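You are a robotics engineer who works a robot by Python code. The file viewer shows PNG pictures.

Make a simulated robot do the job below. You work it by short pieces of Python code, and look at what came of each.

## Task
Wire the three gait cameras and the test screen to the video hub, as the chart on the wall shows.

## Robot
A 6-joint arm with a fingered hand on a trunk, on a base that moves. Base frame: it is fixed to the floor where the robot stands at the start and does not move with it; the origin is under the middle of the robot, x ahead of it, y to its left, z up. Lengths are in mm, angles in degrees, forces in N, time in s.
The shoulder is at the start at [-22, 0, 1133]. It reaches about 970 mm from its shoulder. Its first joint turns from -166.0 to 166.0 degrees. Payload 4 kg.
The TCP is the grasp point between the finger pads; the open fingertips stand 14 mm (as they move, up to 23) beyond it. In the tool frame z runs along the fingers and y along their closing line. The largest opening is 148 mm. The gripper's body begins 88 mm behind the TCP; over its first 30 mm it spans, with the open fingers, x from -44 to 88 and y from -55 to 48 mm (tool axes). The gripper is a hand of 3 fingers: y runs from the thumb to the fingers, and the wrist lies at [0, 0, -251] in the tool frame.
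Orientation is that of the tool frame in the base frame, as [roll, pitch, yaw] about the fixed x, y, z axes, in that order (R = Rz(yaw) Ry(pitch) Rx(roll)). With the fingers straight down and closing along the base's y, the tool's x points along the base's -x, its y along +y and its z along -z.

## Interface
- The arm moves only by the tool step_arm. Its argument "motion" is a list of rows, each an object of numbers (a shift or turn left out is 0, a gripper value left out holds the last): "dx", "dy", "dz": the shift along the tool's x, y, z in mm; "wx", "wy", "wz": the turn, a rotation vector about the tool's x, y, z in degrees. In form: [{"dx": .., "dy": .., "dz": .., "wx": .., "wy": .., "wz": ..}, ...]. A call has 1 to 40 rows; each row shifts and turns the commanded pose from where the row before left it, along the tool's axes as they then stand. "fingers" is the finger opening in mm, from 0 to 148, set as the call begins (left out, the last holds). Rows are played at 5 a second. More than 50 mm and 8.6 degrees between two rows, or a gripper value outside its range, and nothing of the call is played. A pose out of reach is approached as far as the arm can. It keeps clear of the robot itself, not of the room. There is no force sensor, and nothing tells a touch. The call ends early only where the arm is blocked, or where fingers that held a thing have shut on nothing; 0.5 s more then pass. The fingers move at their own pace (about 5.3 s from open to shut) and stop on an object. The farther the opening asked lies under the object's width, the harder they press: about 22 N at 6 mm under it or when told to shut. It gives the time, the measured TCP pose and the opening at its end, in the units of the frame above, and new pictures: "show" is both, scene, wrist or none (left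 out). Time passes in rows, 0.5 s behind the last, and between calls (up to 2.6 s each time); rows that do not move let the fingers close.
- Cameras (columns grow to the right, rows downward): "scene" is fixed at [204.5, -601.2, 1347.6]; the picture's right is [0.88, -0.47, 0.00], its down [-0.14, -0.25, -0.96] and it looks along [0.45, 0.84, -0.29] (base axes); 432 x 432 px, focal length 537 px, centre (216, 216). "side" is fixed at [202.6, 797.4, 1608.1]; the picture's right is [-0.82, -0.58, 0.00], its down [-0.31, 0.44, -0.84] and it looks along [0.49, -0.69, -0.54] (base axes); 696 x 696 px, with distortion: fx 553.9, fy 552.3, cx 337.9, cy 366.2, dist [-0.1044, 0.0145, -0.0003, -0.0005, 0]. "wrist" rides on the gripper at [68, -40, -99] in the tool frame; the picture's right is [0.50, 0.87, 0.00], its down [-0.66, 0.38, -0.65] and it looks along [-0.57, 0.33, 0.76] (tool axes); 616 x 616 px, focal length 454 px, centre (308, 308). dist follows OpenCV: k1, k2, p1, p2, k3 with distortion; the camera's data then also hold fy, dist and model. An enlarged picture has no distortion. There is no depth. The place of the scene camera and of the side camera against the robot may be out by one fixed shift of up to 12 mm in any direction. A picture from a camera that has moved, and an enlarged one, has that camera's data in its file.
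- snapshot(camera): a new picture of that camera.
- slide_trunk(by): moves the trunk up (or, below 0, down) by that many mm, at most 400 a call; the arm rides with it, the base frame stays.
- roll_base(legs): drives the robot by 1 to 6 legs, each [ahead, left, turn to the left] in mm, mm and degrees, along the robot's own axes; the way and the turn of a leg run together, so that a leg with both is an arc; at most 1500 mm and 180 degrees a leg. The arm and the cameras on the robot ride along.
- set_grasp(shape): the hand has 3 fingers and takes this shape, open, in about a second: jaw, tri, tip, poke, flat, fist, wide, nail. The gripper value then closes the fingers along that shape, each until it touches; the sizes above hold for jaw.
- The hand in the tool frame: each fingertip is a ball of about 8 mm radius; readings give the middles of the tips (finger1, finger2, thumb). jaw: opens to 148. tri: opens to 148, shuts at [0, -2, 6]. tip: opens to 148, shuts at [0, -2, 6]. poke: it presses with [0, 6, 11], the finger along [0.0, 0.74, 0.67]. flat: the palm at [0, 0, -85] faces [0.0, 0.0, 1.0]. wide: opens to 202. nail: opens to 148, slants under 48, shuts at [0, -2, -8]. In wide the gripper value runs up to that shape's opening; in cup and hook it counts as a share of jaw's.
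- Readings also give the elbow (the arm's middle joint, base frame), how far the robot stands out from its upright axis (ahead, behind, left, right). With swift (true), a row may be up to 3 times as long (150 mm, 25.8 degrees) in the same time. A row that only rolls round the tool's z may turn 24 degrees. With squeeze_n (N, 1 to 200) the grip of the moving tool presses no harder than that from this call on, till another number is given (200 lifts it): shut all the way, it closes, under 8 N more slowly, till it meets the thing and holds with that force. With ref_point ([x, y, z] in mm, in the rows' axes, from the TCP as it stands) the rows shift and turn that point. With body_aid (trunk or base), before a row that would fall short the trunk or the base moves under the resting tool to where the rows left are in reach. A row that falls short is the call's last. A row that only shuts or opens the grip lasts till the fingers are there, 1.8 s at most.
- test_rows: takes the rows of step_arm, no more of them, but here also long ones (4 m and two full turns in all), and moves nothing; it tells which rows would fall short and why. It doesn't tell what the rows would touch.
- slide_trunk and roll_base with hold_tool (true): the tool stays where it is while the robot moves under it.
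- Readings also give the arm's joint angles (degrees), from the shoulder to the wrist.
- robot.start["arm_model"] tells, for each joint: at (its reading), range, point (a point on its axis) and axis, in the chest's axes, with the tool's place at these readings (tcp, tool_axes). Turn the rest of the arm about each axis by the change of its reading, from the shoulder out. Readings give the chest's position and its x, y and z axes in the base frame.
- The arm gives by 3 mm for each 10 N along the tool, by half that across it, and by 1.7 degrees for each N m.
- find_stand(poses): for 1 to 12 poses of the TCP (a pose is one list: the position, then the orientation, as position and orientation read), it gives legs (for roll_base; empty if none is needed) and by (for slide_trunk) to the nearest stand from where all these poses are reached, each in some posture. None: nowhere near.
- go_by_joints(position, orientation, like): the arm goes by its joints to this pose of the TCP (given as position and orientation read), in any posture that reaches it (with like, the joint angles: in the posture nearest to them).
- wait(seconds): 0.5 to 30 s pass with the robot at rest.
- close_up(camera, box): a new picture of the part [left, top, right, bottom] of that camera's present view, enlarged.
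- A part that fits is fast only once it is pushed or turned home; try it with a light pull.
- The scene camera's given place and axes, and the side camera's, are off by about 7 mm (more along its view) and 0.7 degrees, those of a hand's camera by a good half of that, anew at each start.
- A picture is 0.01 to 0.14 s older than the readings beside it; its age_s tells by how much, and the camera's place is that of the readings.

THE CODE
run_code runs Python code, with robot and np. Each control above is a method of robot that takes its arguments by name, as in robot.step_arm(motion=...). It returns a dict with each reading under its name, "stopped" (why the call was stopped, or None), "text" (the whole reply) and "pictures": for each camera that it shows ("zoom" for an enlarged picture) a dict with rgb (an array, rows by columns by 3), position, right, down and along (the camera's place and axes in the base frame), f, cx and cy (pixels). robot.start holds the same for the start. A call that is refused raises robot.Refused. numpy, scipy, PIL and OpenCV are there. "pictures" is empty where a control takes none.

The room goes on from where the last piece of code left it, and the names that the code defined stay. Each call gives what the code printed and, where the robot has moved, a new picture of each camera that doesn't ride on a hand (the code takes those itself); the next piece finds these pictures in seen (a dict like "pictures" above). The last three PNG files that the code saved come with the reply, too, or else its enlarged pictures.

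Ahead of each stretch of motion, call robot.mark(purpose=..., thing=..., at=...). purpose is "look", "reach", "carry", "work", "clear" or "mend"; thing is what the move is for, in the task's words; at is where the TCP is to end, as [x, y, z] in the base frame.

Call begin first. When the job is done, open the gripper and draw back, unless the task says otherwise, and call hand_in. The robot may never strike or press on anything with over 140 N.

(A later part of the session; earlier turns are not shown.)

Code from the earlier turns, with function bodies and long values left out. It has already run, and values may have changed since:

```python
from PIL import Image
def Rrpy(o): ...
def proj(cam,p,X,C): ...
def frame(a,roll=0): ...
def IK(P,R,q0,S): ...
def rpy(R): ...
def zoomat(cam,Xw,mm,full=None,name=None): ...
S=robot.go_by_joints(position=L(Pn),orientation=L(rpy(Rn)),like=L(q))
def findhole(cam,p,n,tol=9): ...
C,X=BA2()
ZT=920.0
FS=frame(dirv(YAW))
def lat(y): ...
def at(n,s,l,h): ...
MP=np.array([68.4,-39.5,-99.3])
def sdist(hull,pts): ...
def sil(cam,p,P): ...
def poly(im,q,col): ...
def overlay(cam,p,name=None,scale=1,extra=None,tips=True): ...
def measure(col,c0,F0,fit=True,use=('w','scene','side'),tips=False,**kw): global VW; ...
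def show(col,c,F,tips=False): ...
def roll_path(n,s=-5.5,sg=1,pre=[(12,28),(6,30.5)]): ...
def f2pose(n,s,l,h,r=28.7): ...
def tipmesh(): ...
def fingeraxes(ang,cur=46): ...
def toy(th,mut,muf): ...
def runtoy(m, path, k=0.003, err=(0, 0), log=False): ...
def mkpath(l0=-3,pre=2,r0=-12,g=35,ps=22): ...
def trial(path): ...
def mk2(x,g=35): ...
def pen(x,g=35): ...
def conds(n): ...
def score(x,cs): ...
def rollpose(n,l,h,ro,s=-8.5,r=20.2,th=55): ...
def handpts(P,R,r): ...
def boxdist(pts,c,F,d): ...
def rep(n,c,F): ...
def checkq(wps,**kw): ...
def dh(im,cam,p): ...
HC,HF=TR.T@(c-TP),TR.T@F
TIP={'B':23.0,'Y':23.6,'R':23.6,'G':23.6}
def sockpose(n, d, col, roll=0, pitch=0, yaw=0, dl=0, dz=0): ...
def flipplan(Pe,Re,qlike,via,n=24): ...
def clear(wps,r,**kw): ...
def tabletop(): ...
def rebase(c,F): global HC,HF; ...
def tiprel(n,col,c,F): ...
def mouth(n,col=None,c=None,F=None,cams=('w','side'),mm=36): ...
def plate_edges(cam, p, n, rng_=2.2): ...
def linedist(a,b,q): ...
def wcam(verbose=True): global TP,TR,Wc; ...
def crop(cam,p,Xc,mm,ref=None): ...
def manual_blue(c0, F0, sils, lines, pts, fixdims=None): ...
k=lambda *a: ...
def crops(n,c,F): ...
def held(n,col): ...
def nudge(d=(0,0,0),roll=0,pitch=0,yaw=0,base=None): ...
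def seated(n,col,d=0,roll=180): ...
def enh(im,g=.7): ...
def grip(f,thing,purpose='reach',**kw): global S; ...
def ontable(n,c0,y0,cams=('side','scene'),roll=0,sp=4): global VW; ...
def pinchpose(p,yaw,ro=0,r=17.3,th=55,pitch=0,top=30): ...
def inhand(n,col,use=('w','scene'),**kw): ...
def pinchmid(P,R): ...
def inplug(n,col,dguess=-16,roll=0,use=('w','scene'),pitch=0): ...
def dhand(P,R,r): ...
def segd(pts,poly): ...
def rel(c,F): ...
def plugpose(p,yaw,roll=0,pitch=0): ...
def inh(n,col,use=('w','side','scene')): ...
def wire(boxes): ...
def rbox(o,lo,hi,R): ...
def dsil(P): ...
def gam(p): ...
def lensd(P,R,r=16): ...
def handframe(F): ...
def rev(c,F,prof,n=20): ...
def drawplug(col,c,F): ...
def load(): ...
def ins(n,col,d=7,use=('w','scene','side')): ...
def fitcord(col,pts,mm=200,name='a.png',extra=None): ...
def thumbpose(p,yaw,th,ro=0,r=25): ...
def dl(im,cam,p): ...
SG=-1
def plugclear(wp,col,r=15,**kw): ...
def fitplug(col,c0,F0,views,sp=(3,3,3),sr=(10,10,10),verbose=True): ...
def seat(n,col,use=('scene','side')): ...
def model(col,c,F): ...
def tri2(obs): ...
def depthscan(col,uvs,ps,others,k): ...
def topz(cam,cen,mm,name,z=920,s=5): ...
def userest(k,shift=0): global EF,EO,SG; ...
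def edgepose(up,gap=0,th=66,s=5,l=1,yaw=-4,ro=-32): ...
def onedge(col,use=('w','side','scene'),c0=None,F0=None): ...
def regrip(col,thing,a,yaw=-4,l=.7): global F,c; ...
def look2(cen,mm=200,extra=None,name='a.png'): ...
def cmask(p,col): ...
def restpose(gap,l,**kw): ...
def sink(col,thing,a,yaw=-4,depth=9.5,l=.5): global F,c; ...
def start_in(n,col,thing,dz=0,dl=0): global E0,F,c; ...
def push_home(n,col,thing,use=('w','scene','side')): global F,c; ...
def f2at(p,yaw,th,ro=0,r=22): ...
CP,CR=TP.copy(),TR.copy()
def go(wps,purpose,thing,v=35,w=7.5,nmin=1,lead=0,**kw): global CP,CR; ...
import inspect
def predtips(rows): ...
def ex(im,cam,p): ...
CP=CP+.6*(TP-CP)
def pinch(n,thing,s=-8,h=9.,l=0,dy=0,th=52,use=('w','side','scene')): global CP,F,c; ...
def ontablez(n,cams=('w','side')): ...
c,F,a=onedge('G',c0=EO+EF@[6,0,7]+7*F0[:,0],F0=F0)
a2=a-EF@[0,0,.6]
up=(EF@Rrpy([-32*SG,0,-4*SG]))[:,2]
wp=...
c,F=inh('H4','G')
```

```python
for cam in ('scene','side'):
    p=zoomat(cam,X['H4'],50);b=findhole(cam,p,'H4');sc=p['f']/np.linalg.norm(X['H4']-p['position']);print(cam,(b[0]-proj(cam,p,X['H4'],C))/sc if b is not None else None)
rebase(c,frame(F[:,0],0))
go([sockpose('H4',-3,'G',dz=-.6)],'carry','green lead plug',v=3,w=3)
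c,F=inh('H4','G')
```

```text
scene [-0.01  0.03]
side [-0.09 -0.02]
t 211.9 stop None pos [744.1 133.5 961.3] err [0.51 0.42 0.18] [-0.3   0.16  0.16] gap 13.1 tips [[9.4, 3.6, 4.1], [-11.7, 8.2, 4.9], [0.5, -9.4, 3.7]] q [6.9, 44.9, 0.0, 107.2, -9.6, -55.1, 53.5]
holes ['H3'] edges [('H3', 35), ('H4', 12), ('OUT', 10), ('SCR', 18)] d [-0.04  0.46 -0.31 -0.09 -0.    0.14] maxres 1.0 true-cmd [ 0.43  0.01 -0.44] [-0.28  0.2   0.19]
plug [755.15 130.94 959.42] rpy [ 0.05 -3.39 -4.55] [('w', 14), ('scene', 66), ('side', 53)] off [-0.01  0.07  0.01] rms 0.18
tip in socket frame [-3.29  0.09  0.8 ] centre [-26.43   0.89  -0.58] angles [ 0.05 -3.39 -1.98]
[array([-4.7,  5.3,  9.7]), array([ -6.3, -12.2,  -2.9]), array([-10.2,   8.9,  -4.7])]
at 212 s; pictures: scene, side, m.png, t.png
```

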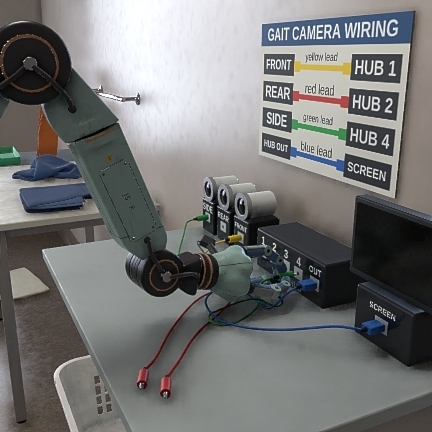

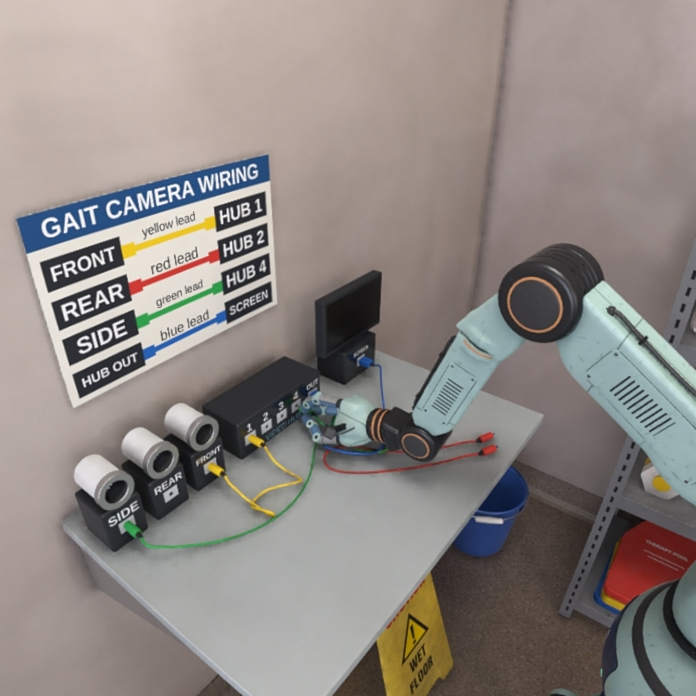

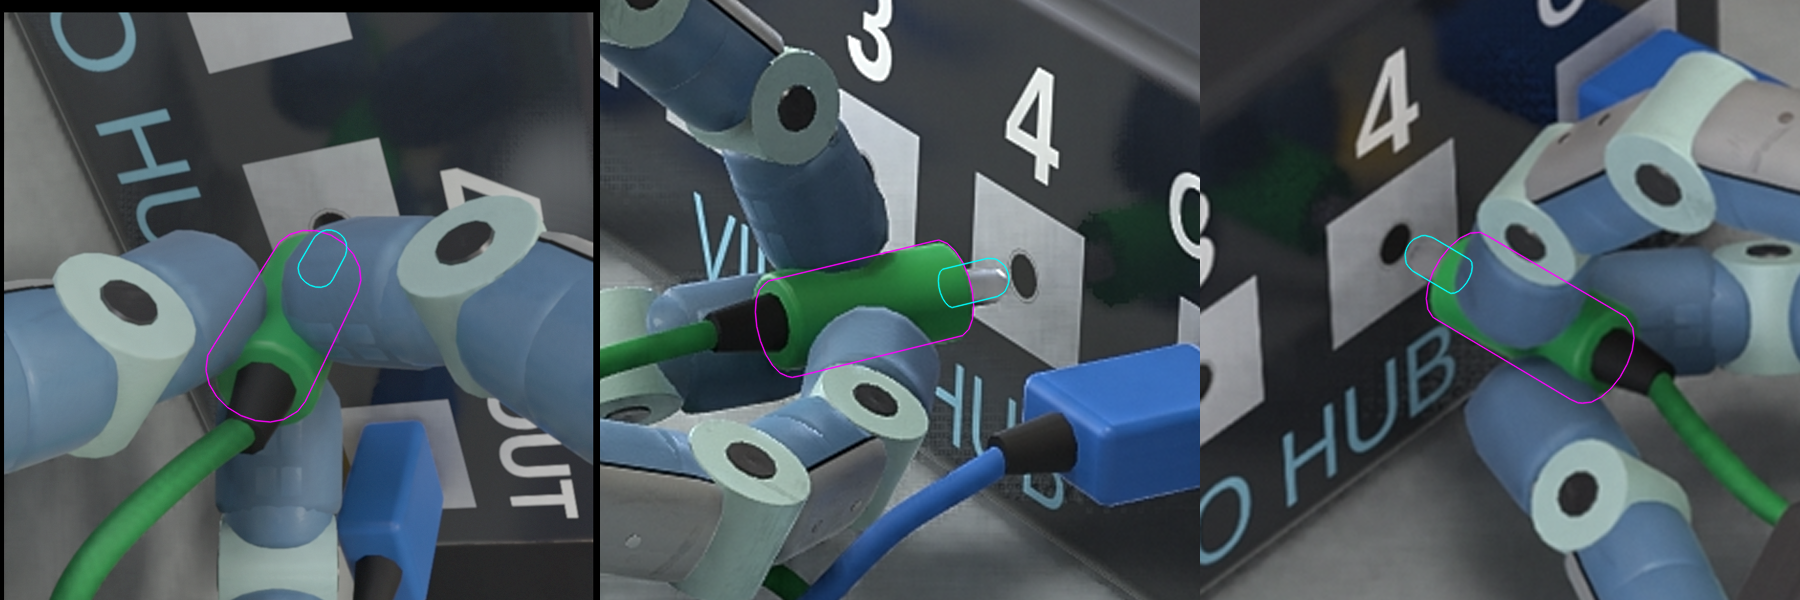

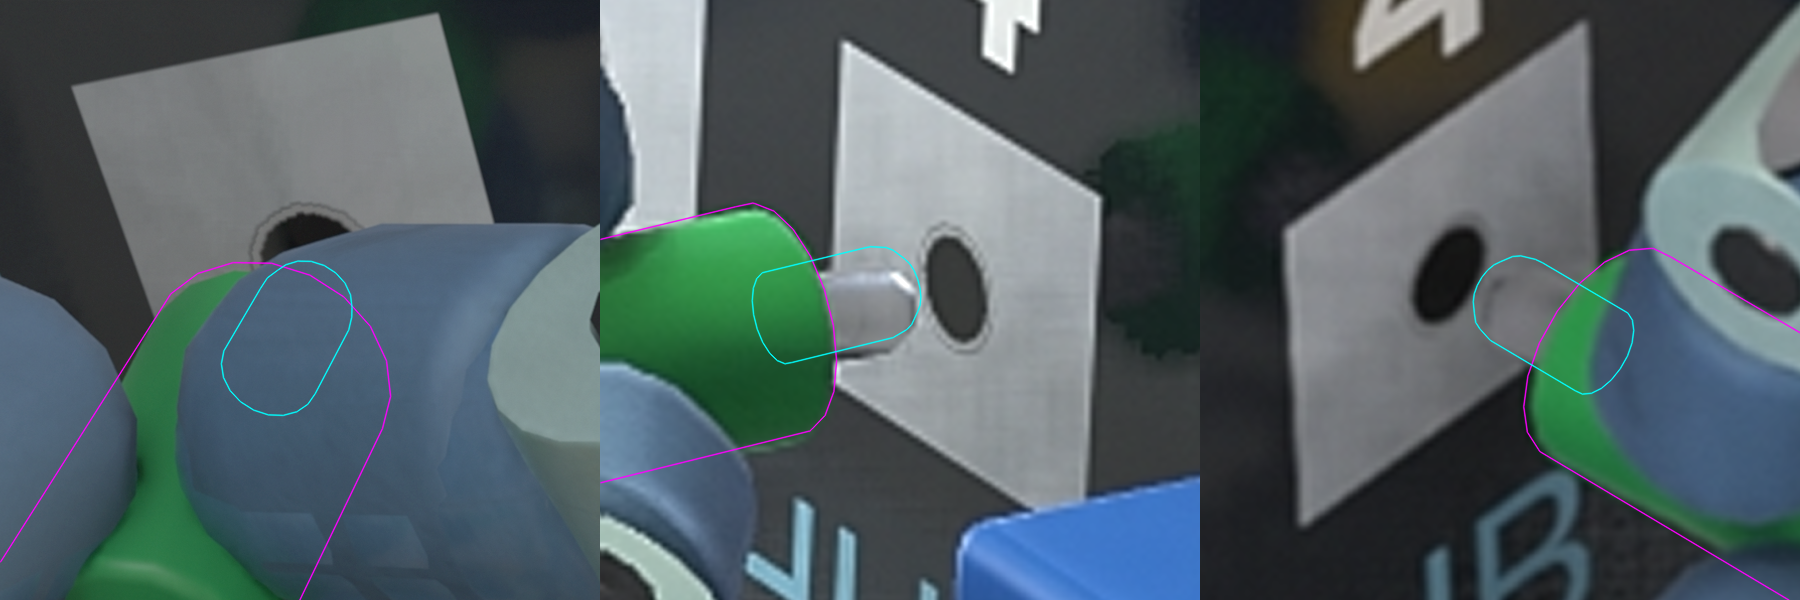

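```python
c,F=inhand('H4','G',use=('w','scene','side'),sp=(1,1,1),sr=(.3,.6,.6))
```

```text
holes ['H3'] edges [('H3', 36), ('H4', 12), ('OUT', 10), ('SCR', 18)] d [-0.04  0.46 -0.31 -0.09 -0.    0.14] maxres 1.0 true-cmd [ 0.43  0.02 -0.44] [-0.28  0.2   0.19]
plug [754.71 130.43 959.9 ] rpy [-0.   -0.15 -2.36] [('w', 22), ('scene', 62), ('side', 39)] off [-0.01  0.14  0.38] rms 0.24
tip in socket frame [-3.66  0.44 -0.03] centre [-26.86   0.36  -0.09] angles [-0.   -0.15  0.21]
[array([-4.6,  6. ,  8.9]), array([ -6.1, -11.4,  -3.8]), array([-9.1,  9.8, -5.7])]
at 212 s; pictures: m.png, t.png
```

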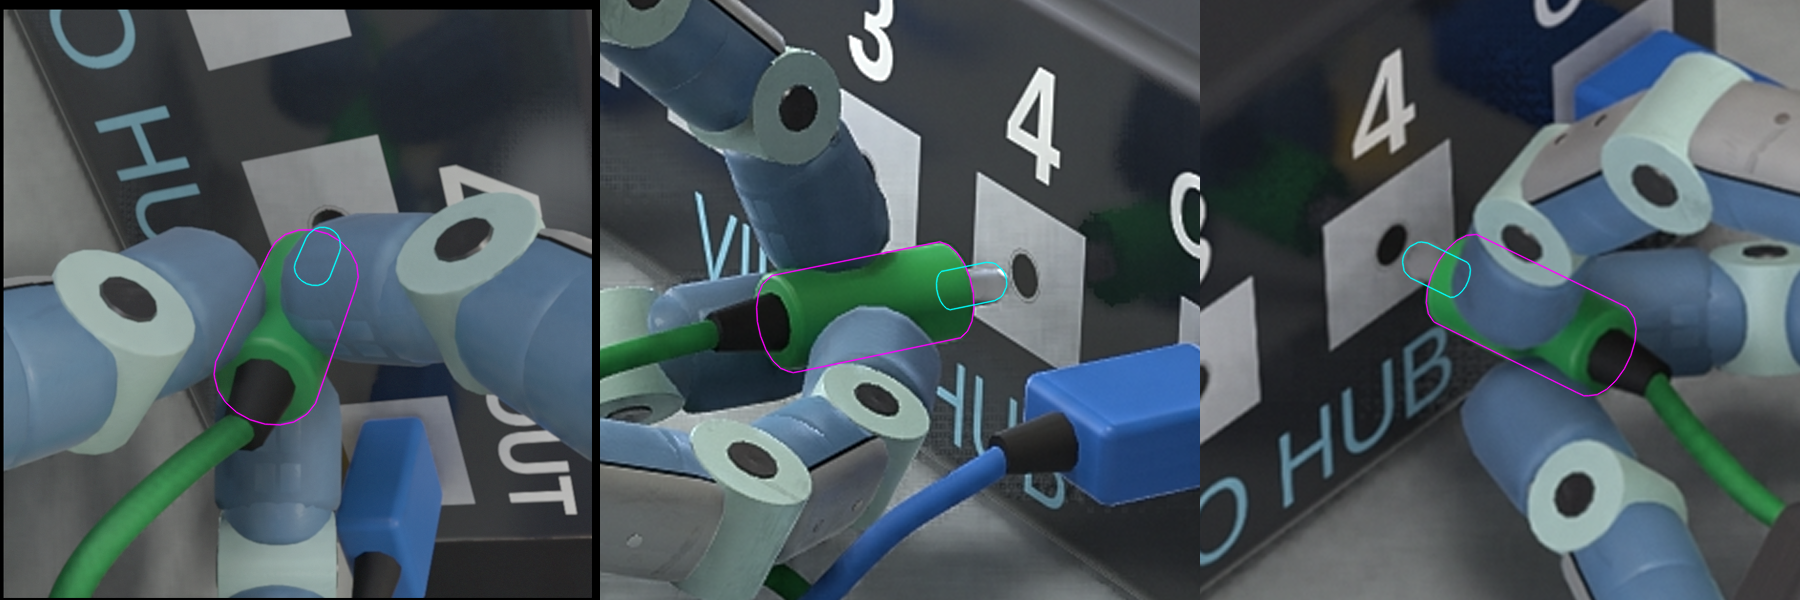

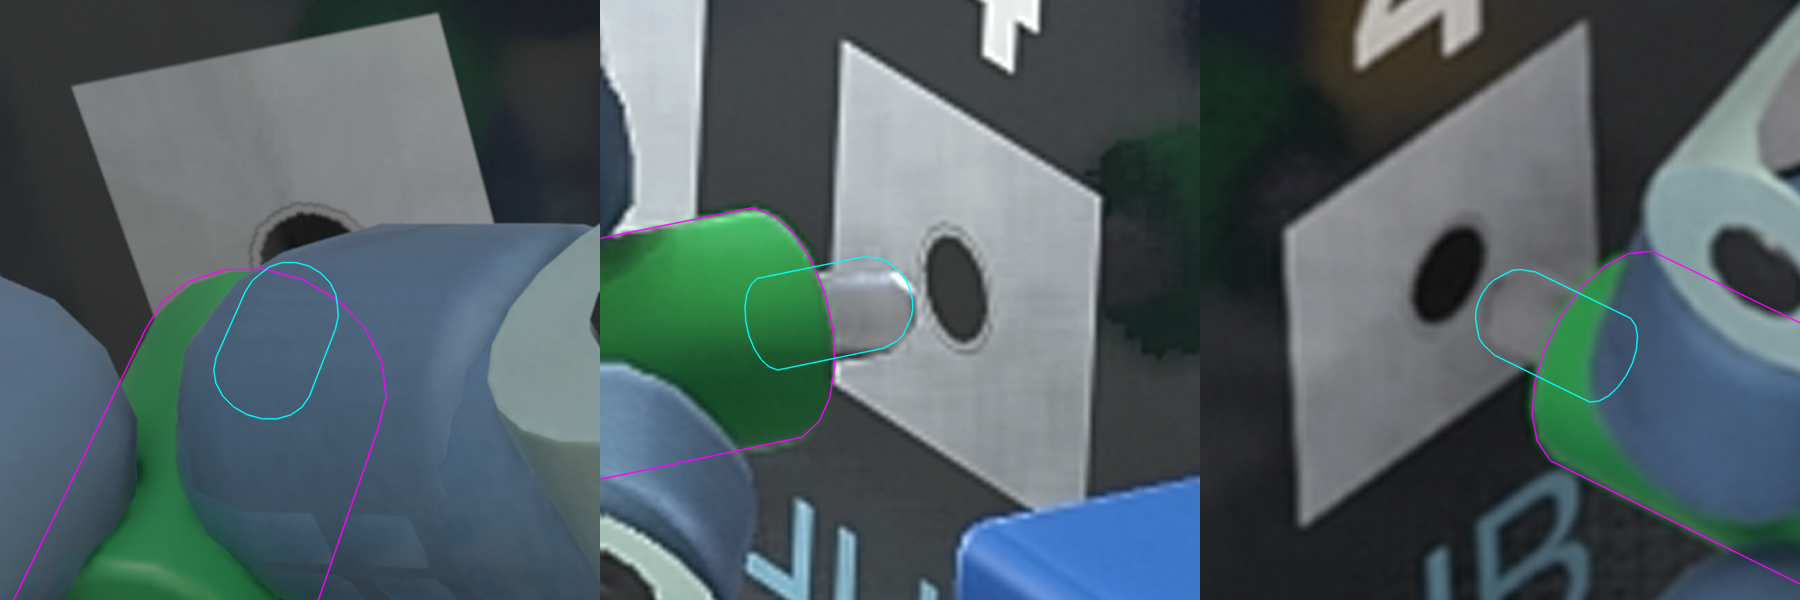

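```python
rebase(c,frame(F[:,0],0));E0=TP-CP
go([nudge((6,-.15,0))],'work','green lead plug',v=3,w=3)
c,F=inhand('H4','G',use=('w','scene','side'),sp=(2,1,1),sr=(.3,1.5,1.5));load();mouth('H4',cams=('w','scene','side'),mm=26)
```

```text
t 212.8 stop None pos [748.9 133.1 961.3] err [-0.68  0.44  0.18] [-0.21  0.13  0.06] gap 13.1 tips [[9.4, 3.6, 4.1], [-10.7, 7.4, 4.9], [0.5, -9.4, 3.7]] q [6.9, 45.2, 0.0, 106.1, -9.7, -54.2, 53.7]
holes ['H3'] edges [('H3', 36), ('H4', 11), ('OUT', 7), ('SCR', 18)] d [ 0.52  0.28  0.68 -0.07  0.13  0.04] maxres 1.1 true-cmd [-0.48  0.17  0.3 ] [-0.28  0.13  0.17]
plug [759.52 130.43 960.63] rpy [-0.01  0.96 -2.57] [('w', 24), ('scene', 64), ('side', 49)] off [0.01 0.27 0.43] rms 0.24
tip in socket frame [1.15 0.58 0.25] centre [-22.05   0.58   0.64] angles [-0.01  0.96  0.  ]
[array([-4.6,  5.7,  8.8]), array([ -5.7, -10.4,  -3.7]), array([-8.7,  9.5, -5.9])]
arm deflection (socket frame) [-0.92  0.11  0.73] plug moved in hand [-0.28  0.26  0.  ]
at 213 s; pictures: scene, side, m.png, t.png
```

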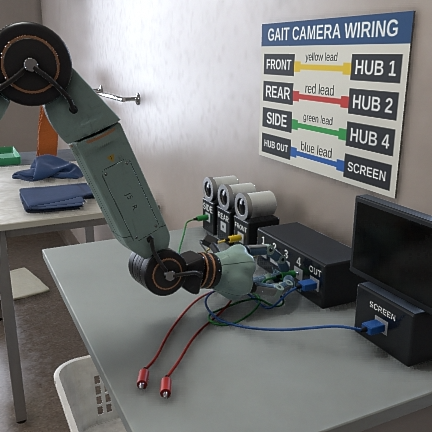

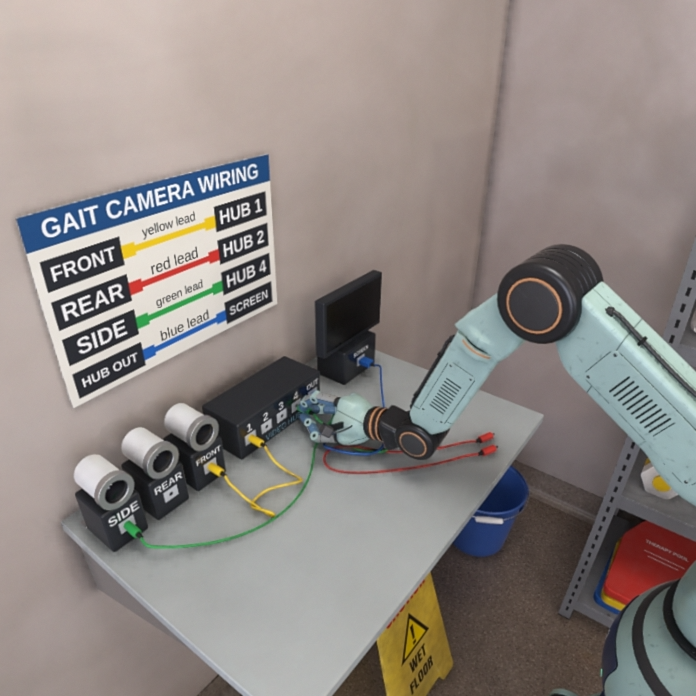

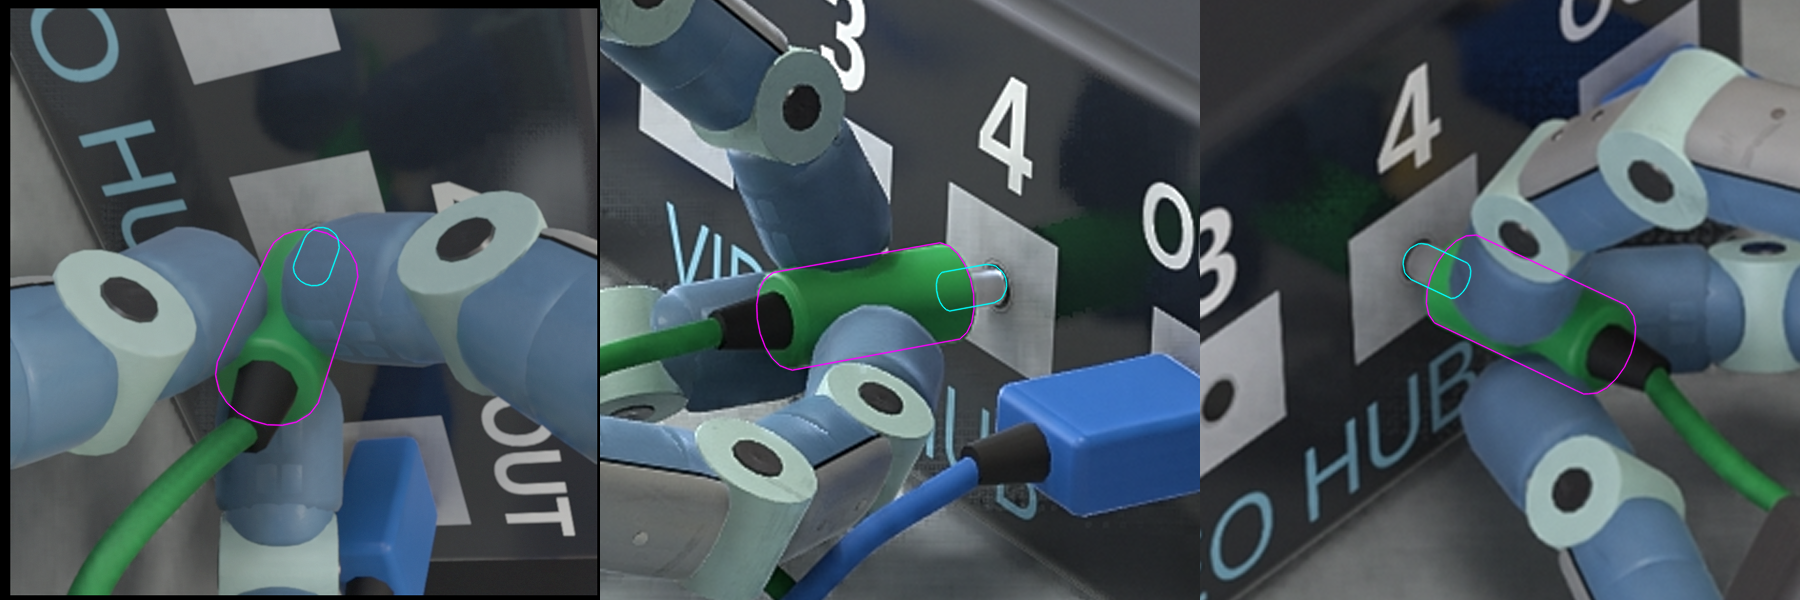

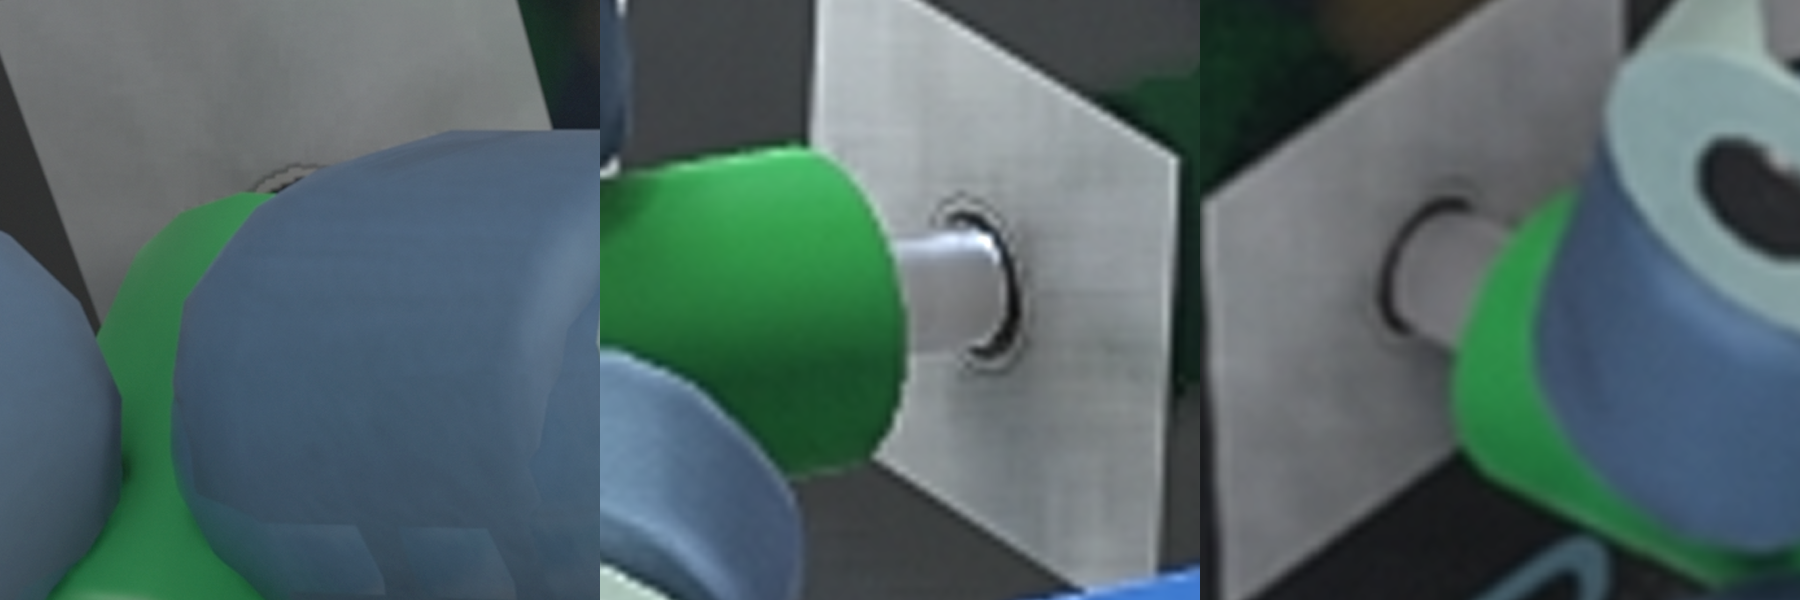

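```python
c=c-FS@[-.6,.35,.55]
push_home('H4','G','green lead plug')
```

```text
t 214.3 stop None pos [757.6 132.6 961.2] err [-5.2   0.76  1.4 ] [-0.24  0.    0.21] gap 13.1 tips [[9.4, 3.6, 4.1], [-10.7, 7.4, 4.9], [0.5, -9.4, 3.7]] q [6.9, 46.2, 0.0, 103.8, -9.9, -53.2, 54.0]
holes ['H3'] edges [('H3', 35), ('H4', 8), ('OUT', 7), ('SCR', 18)] d [ 0.26  1.25  0.63 -0.04  0.01 -0.04] maxres 2.1 true-cmd [-4.87 -0.08  0.85] [-0.3  -0.05  0.19]
plug [764.82 132.58 962.02] rpy [ 0.01 -2.14 -1.9 ] [('w', 13), ('scene', 9), ('side', 9)] off [-0.   -0.    0.02] rms 0.14
tip in socket frame [6.33 3.23 2.9 ] centre [-16.85   2.96   2.03] angles [ 0.01 -2.14  0.67]
tips on plug [array([-0.5,  2.7,  6.8]), array([ -2.5, -13.4,  -5.6]), array([-5.4,  6.5, -7.7])] h [48.8, 36.3, 34.1] r [10.1 13.   9.4]
arm deflection (socket frame) [-5.29 -0.33  1.29] plug moved in hand [-3.95  3.31  2.16]
at 214 s; pictures: scene, side, m.png, t.png
```

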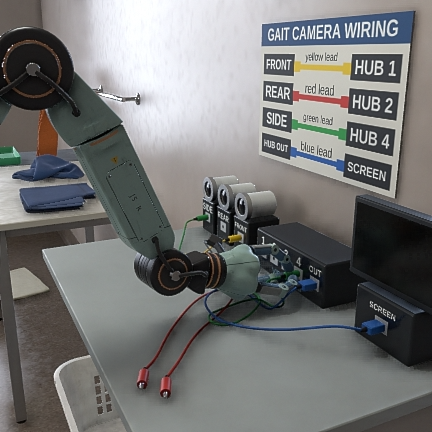

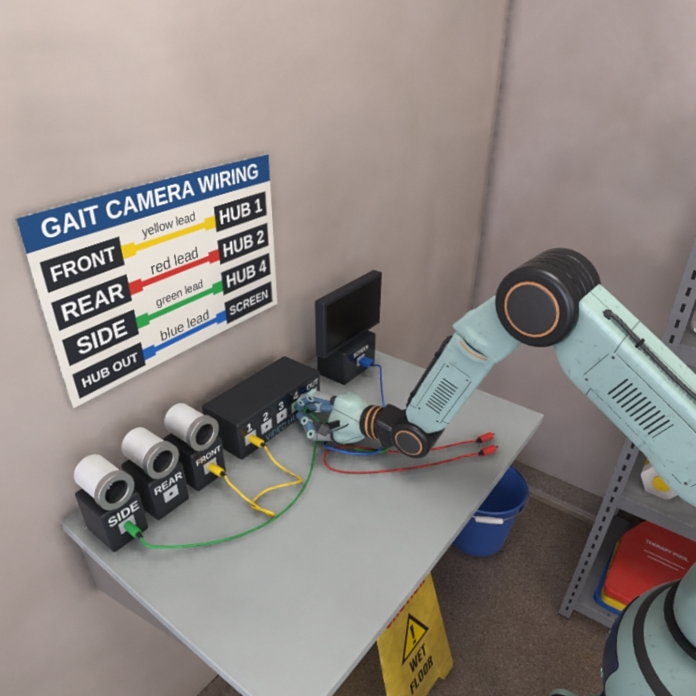

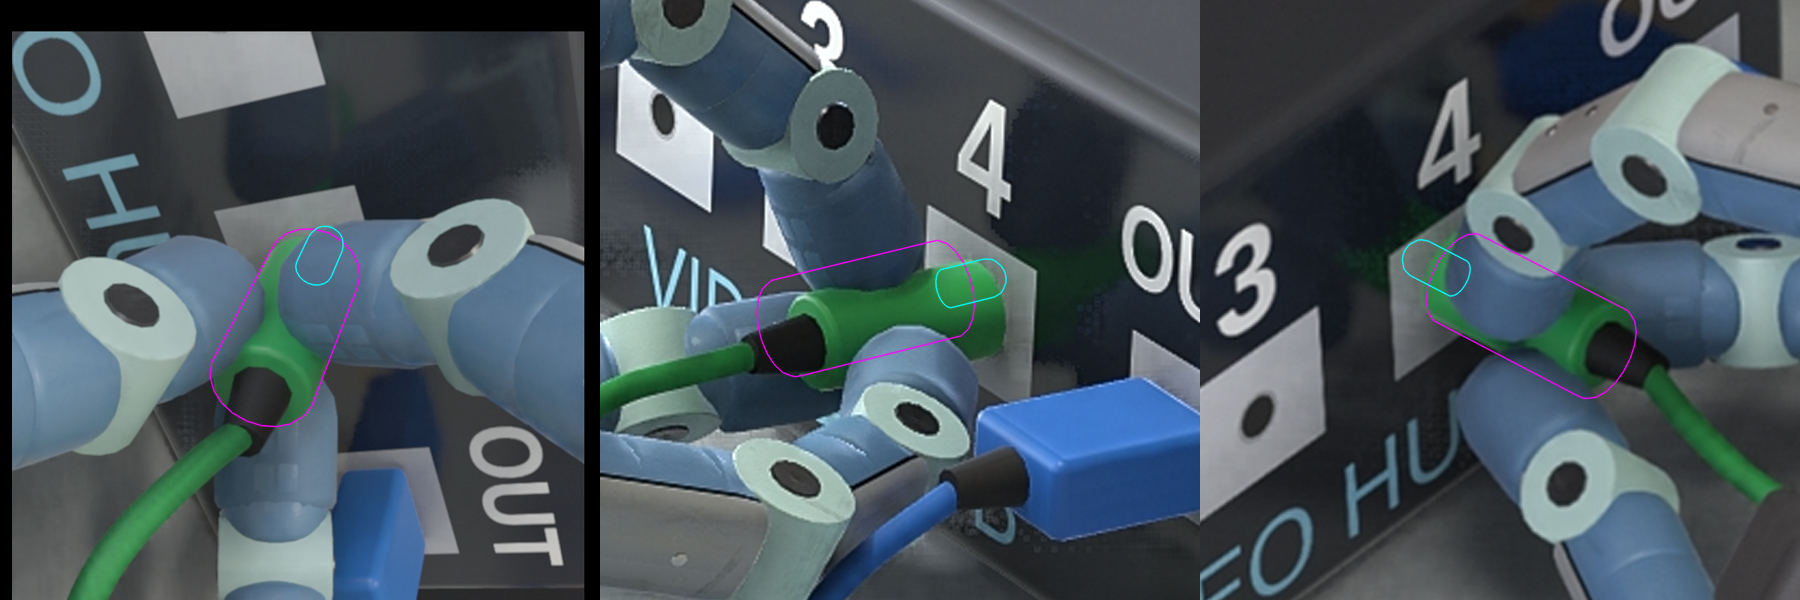

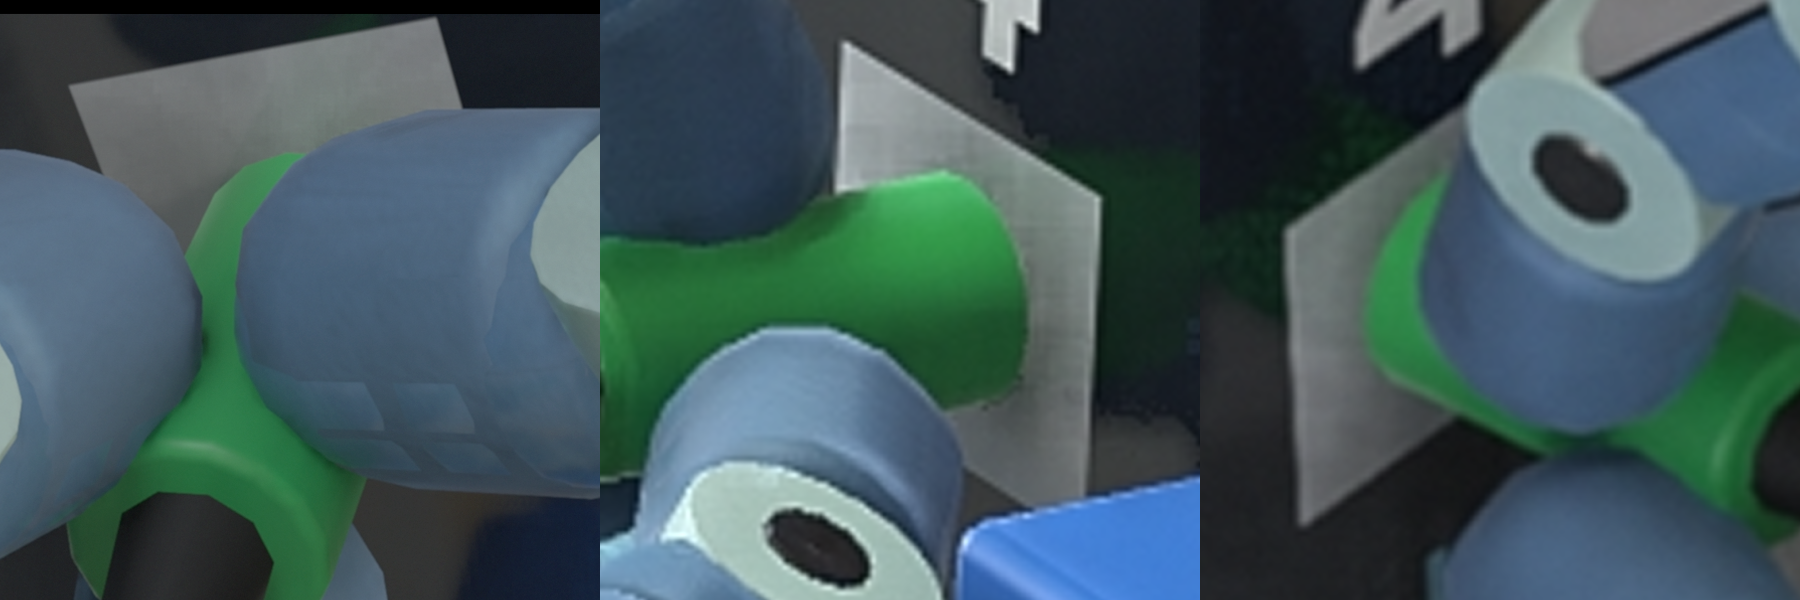

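```python
def ins2(n,col,d=9.2,use=('w','scene','side')):
    c,F=measure(col,X[n]+(d-TIP[col])*FS[:,0],FS,use=use,sp=(2,.1,.1),sr=(.3,.5,.5));tiprel(n,col,c,F);rel(c,F);mouth(n,col,c,F,cams=('w','scene','side'));return c,F
c,F=ins2('H4','G');load();seat('H4','G',('scene',));seat('H1','Y',('scene',));seat('SIDE','G',('scene',));seat('FRONT','Y',('scene',))
```

```text
holes ['H3'] edges [('H3', 33), ('H4', 8), ('OUT', 7), ('SCR', 18)] d [ 0.26  1.26  0.63 -0.04  0.01 -0.04] maxres 2.1 true-cmd [-4.88 -0.08  0.85] [-0.3  -0.05  0.19]
plug [767.53 129.64 959.93] rpy [-0.    0.35 -2.24] [('w', 14), ('scene', 0), ('side', 10)] off [0.01 0.   0.34] rms 0.31
tip in socket frame [ 9.19  0.28 -0.21] centre [-14.01   0.15  -0.06] angles [-0.    0.35  0.33]
tips on plug [array([-3.6,  5.5,  8.9]), array([ -5. , -10.6,  -3.6]), array([-7.9,  9.3, -5.8])] h [48.8, 36.3, 34.1] r [10.1 13.   9.4]
arm deflection (socket frame) [-5.3  -0.33  1.29] plug moved in hand [-1.1   0.51  0.06]
H4 centre [-13.6  -0.    0. ]
Traceback (most recent call last):
  File "code119", line 5, in seat
    c,F=fitplug(col,X[n]-13.6*FS[:,0],FS,vs,sp=(3,.02,.02),sr=(.3,.1,.1),verbose=False);print(n,'centre',(c-X[n])@FS)
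        ~~~~~~~^^^^^^^^^^^^^^^^^^^^^^^^^^^^^^^^^^^^^^^^^^^^^^^^^^^^^^^^^^^^^^^^^^^^^^^^
  File "code116", line 3, in fitplug
    c,F=_fit0(col,c0,F0,views,sp,sr,False)
        ~~~~~^^^^^^^^^^^^^^^^^^^^^^^^^^^^^
  File "code21", line 57, in fitplug
    x=least_squares(res,x).x
      ~~~~~~~~~~~~~^^^^^^^
  File "code21", line 56, in res
    return np.r_[np.concatenate(r),x[:3]/sp,x[3:]/sr]
                 ~~~~~~~~~~~~~~^^^
ValueError: need at least one array to concatenate
at 214 s; pictures: m.png, t.png
```

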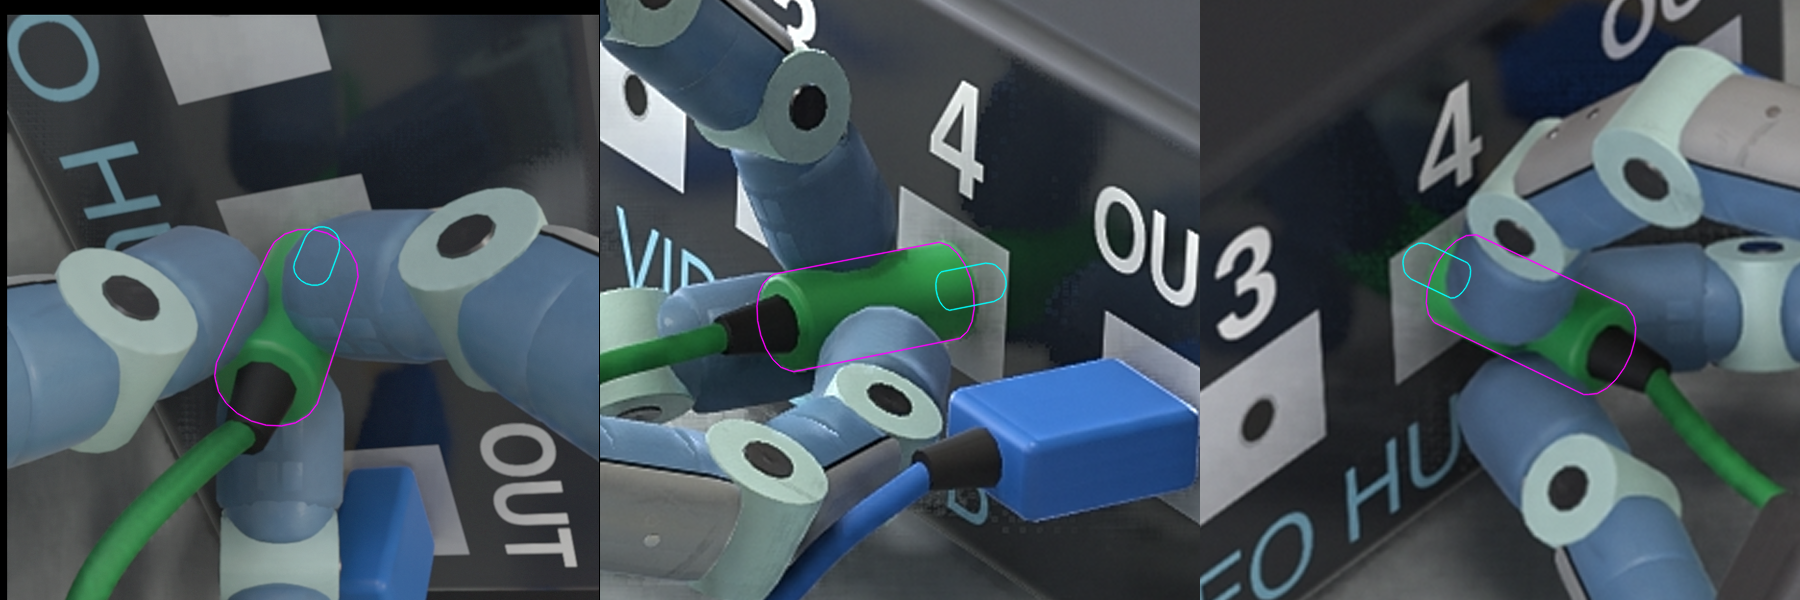

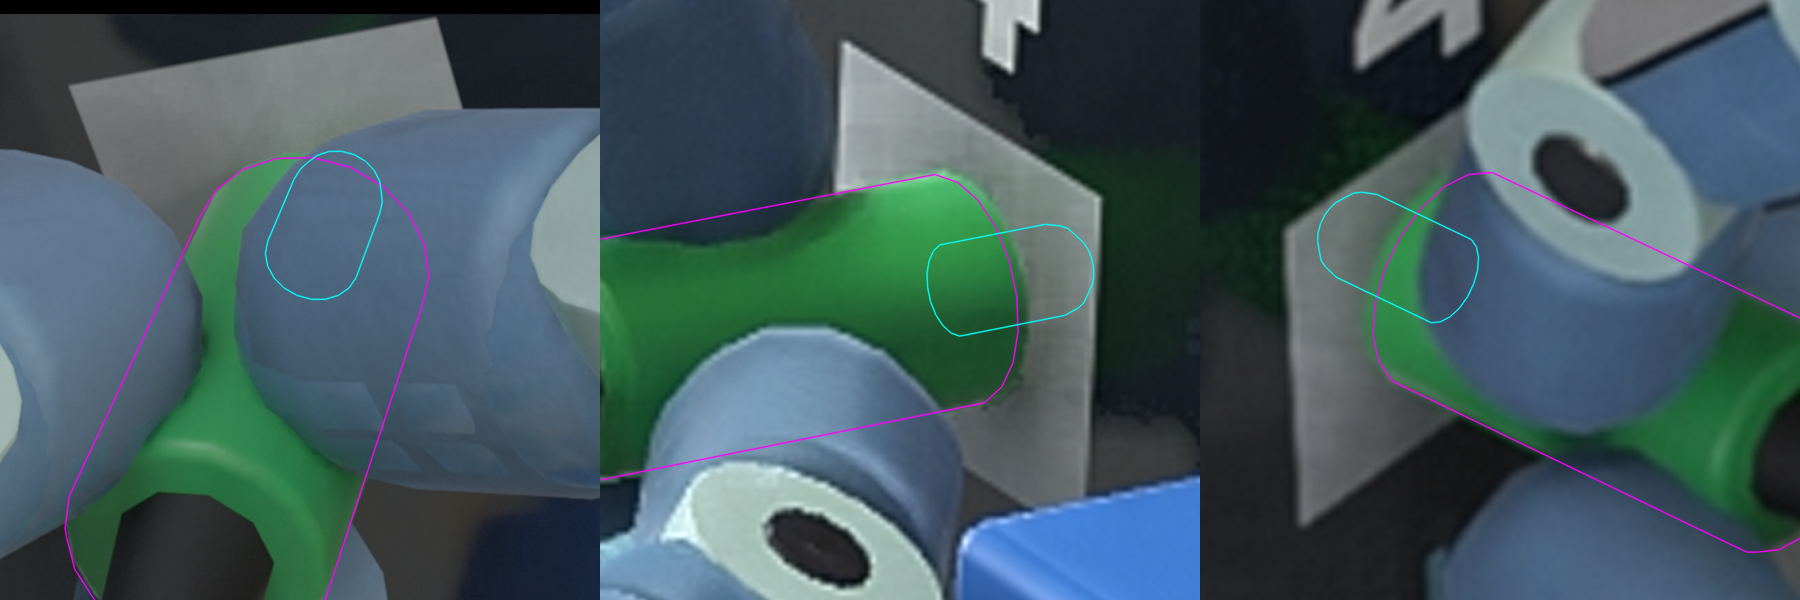

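```python
go([nudge((-7.3,0,1.1))],'work','green lead plug',v=3)
c,F=ins2('H4','G',9.4);load()
```

```text
t 215.5 stop None pos [757.7 131.8 960.8] err [ 2.19 -0.36 -0.1 ] [-0.21  0.13  0.16] gap 13.0 tips [[9.4, 3.6, 4.1], [-10.7, 7.4, 4.9], [0.5, -9.4, 3.7]] q [6.9, 45.9, 0.0, 104.4, -9.8, -53.3, 53.9]
holes ['H3'] edges [('H3', 36), ('H4', 8), ('OUT', 7), ('SCR', 15)] d [ 0.28  1.17  0.87 -0.07  0.01 -0.04] maxres 1.9 true-cmd [ 1.99 -0.26 -0.  ] [-0.31  0.07  0.16]
plug [768.11 129.63 959.92] rpy [-0.    0.06 -2.48] [('w', 15), ('scene', 0), ('side', 12)] off [-0.   -0.    0.34] rms 0.3
tip in socket frame [ 9.77  0.19 -0.1 ] centre [-13.43   0.16  -0.07] angles [-0.    0.06  0.09]
tips on plug [array([-4.6,  5.6,  9.1]), array([ -6. , -10.5,  -3.4]), array([-9. ,  9.4, -5.6])] h [49.0, 36.5, 34.4] r [10.1 13.   9.4]
arm deflection (socket frame) [ 1.57 -0.21  0.43] plug moved in hand [-0.1   0.39 -0.19]
at 216 s; pictures: scene, side, m.png, t.png
```

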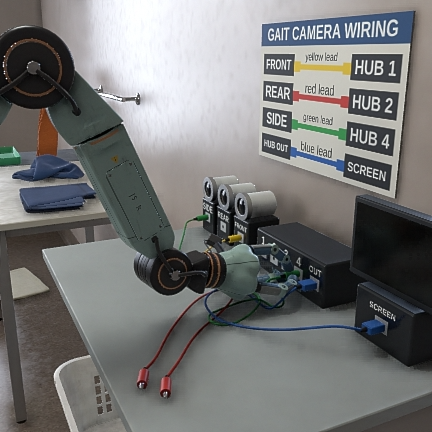

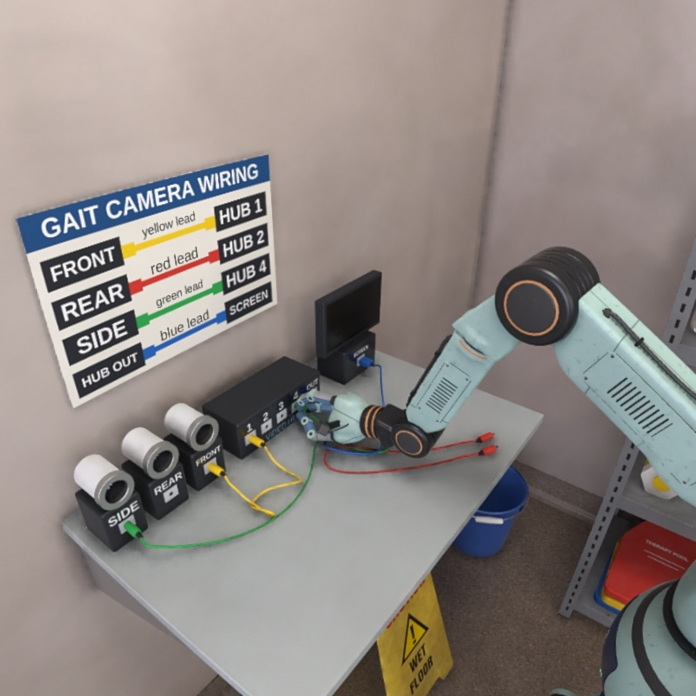

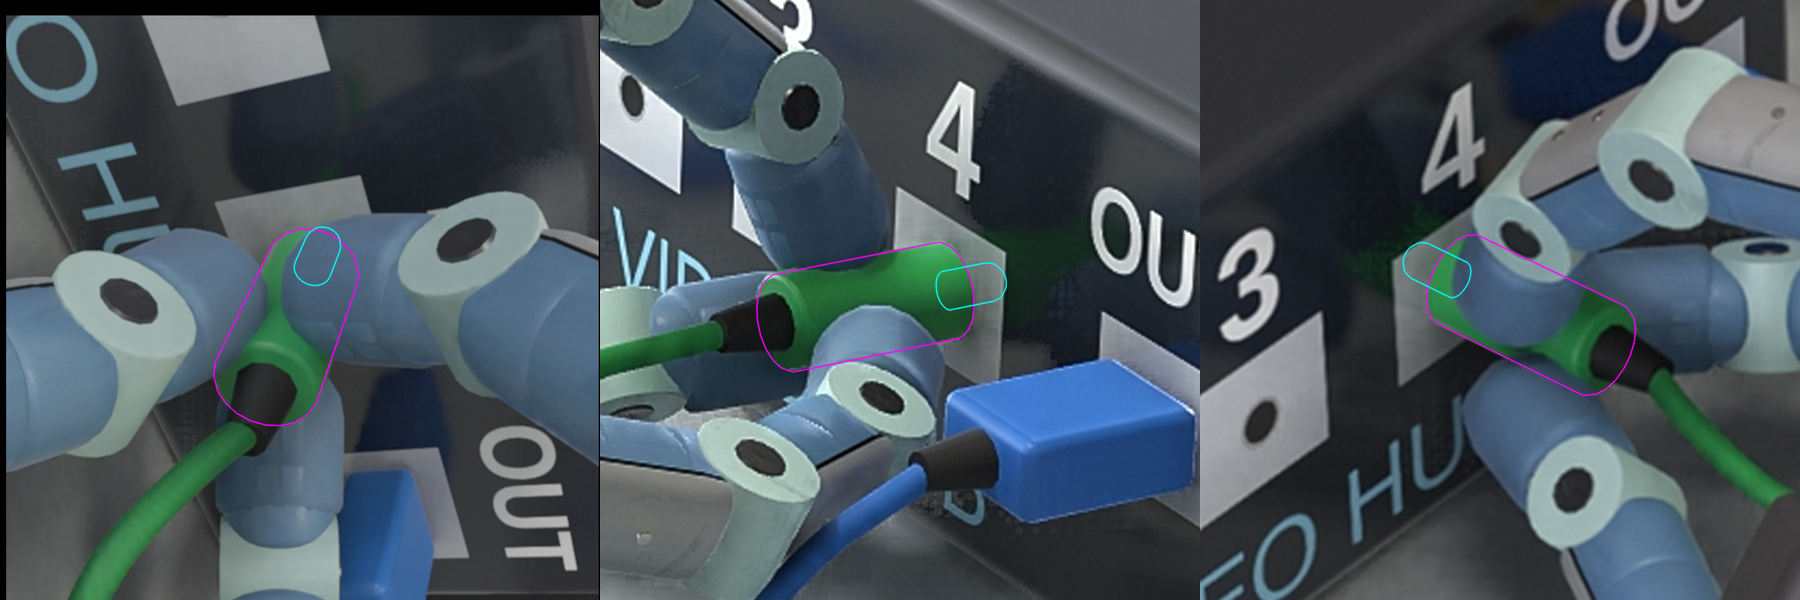

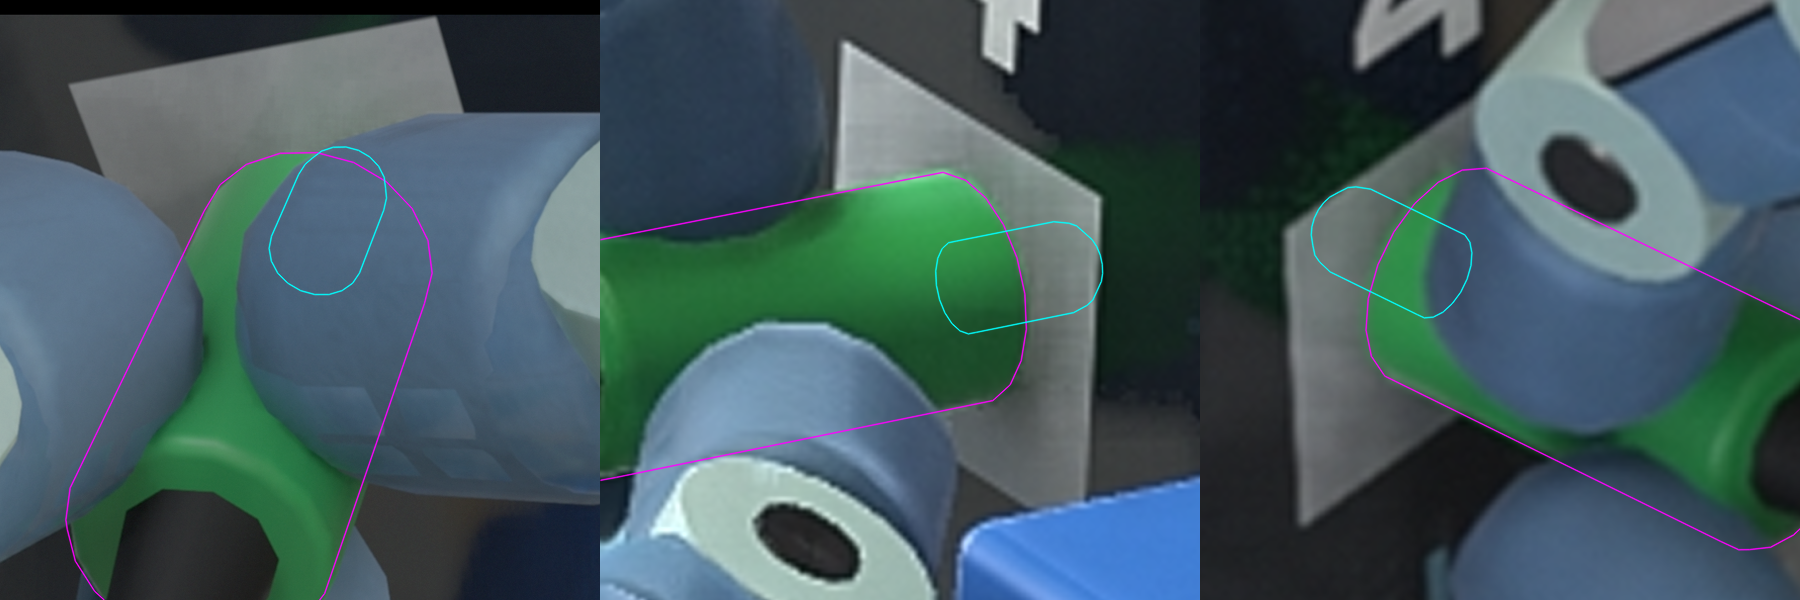

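```python
tabletop()
c1,F1=ontable('R1',(449,-39),-100,sp=6);im1=Image.open('m.png').copy()
c2,F2=ontable('R2',(429,-3),-118,sp=6);im2=Image.open('m.png').copy()
Image.fromarray(np.vstack([np.array(im1),np.array(im2)])).save('m.png')
look2((630,130,930),260)
bc=X['OUT']-15*FS[:,0]
for r in (13,19,22): print(r,boxdist(handpts(TP,TR,r),bc,FS,(30,20,11)))
```

```text
plug [447.71 -35.26 926.34] rpy [   0.      0.26 -115.29] [('side', 196), ('scene', 257)] off [0.45 0.21] rms 0.17
plug [428.35  -3.07 926.33] rpy [   0.01    0.35 -117.12] [('side', 205), ('scene', 246)] off [0.5  0.18] rms 0.18
13 14.423416089329903
19 10.028101516142137
22 8.033649412837102
at 216 s; pictures: t.png, m.png, a.png
```

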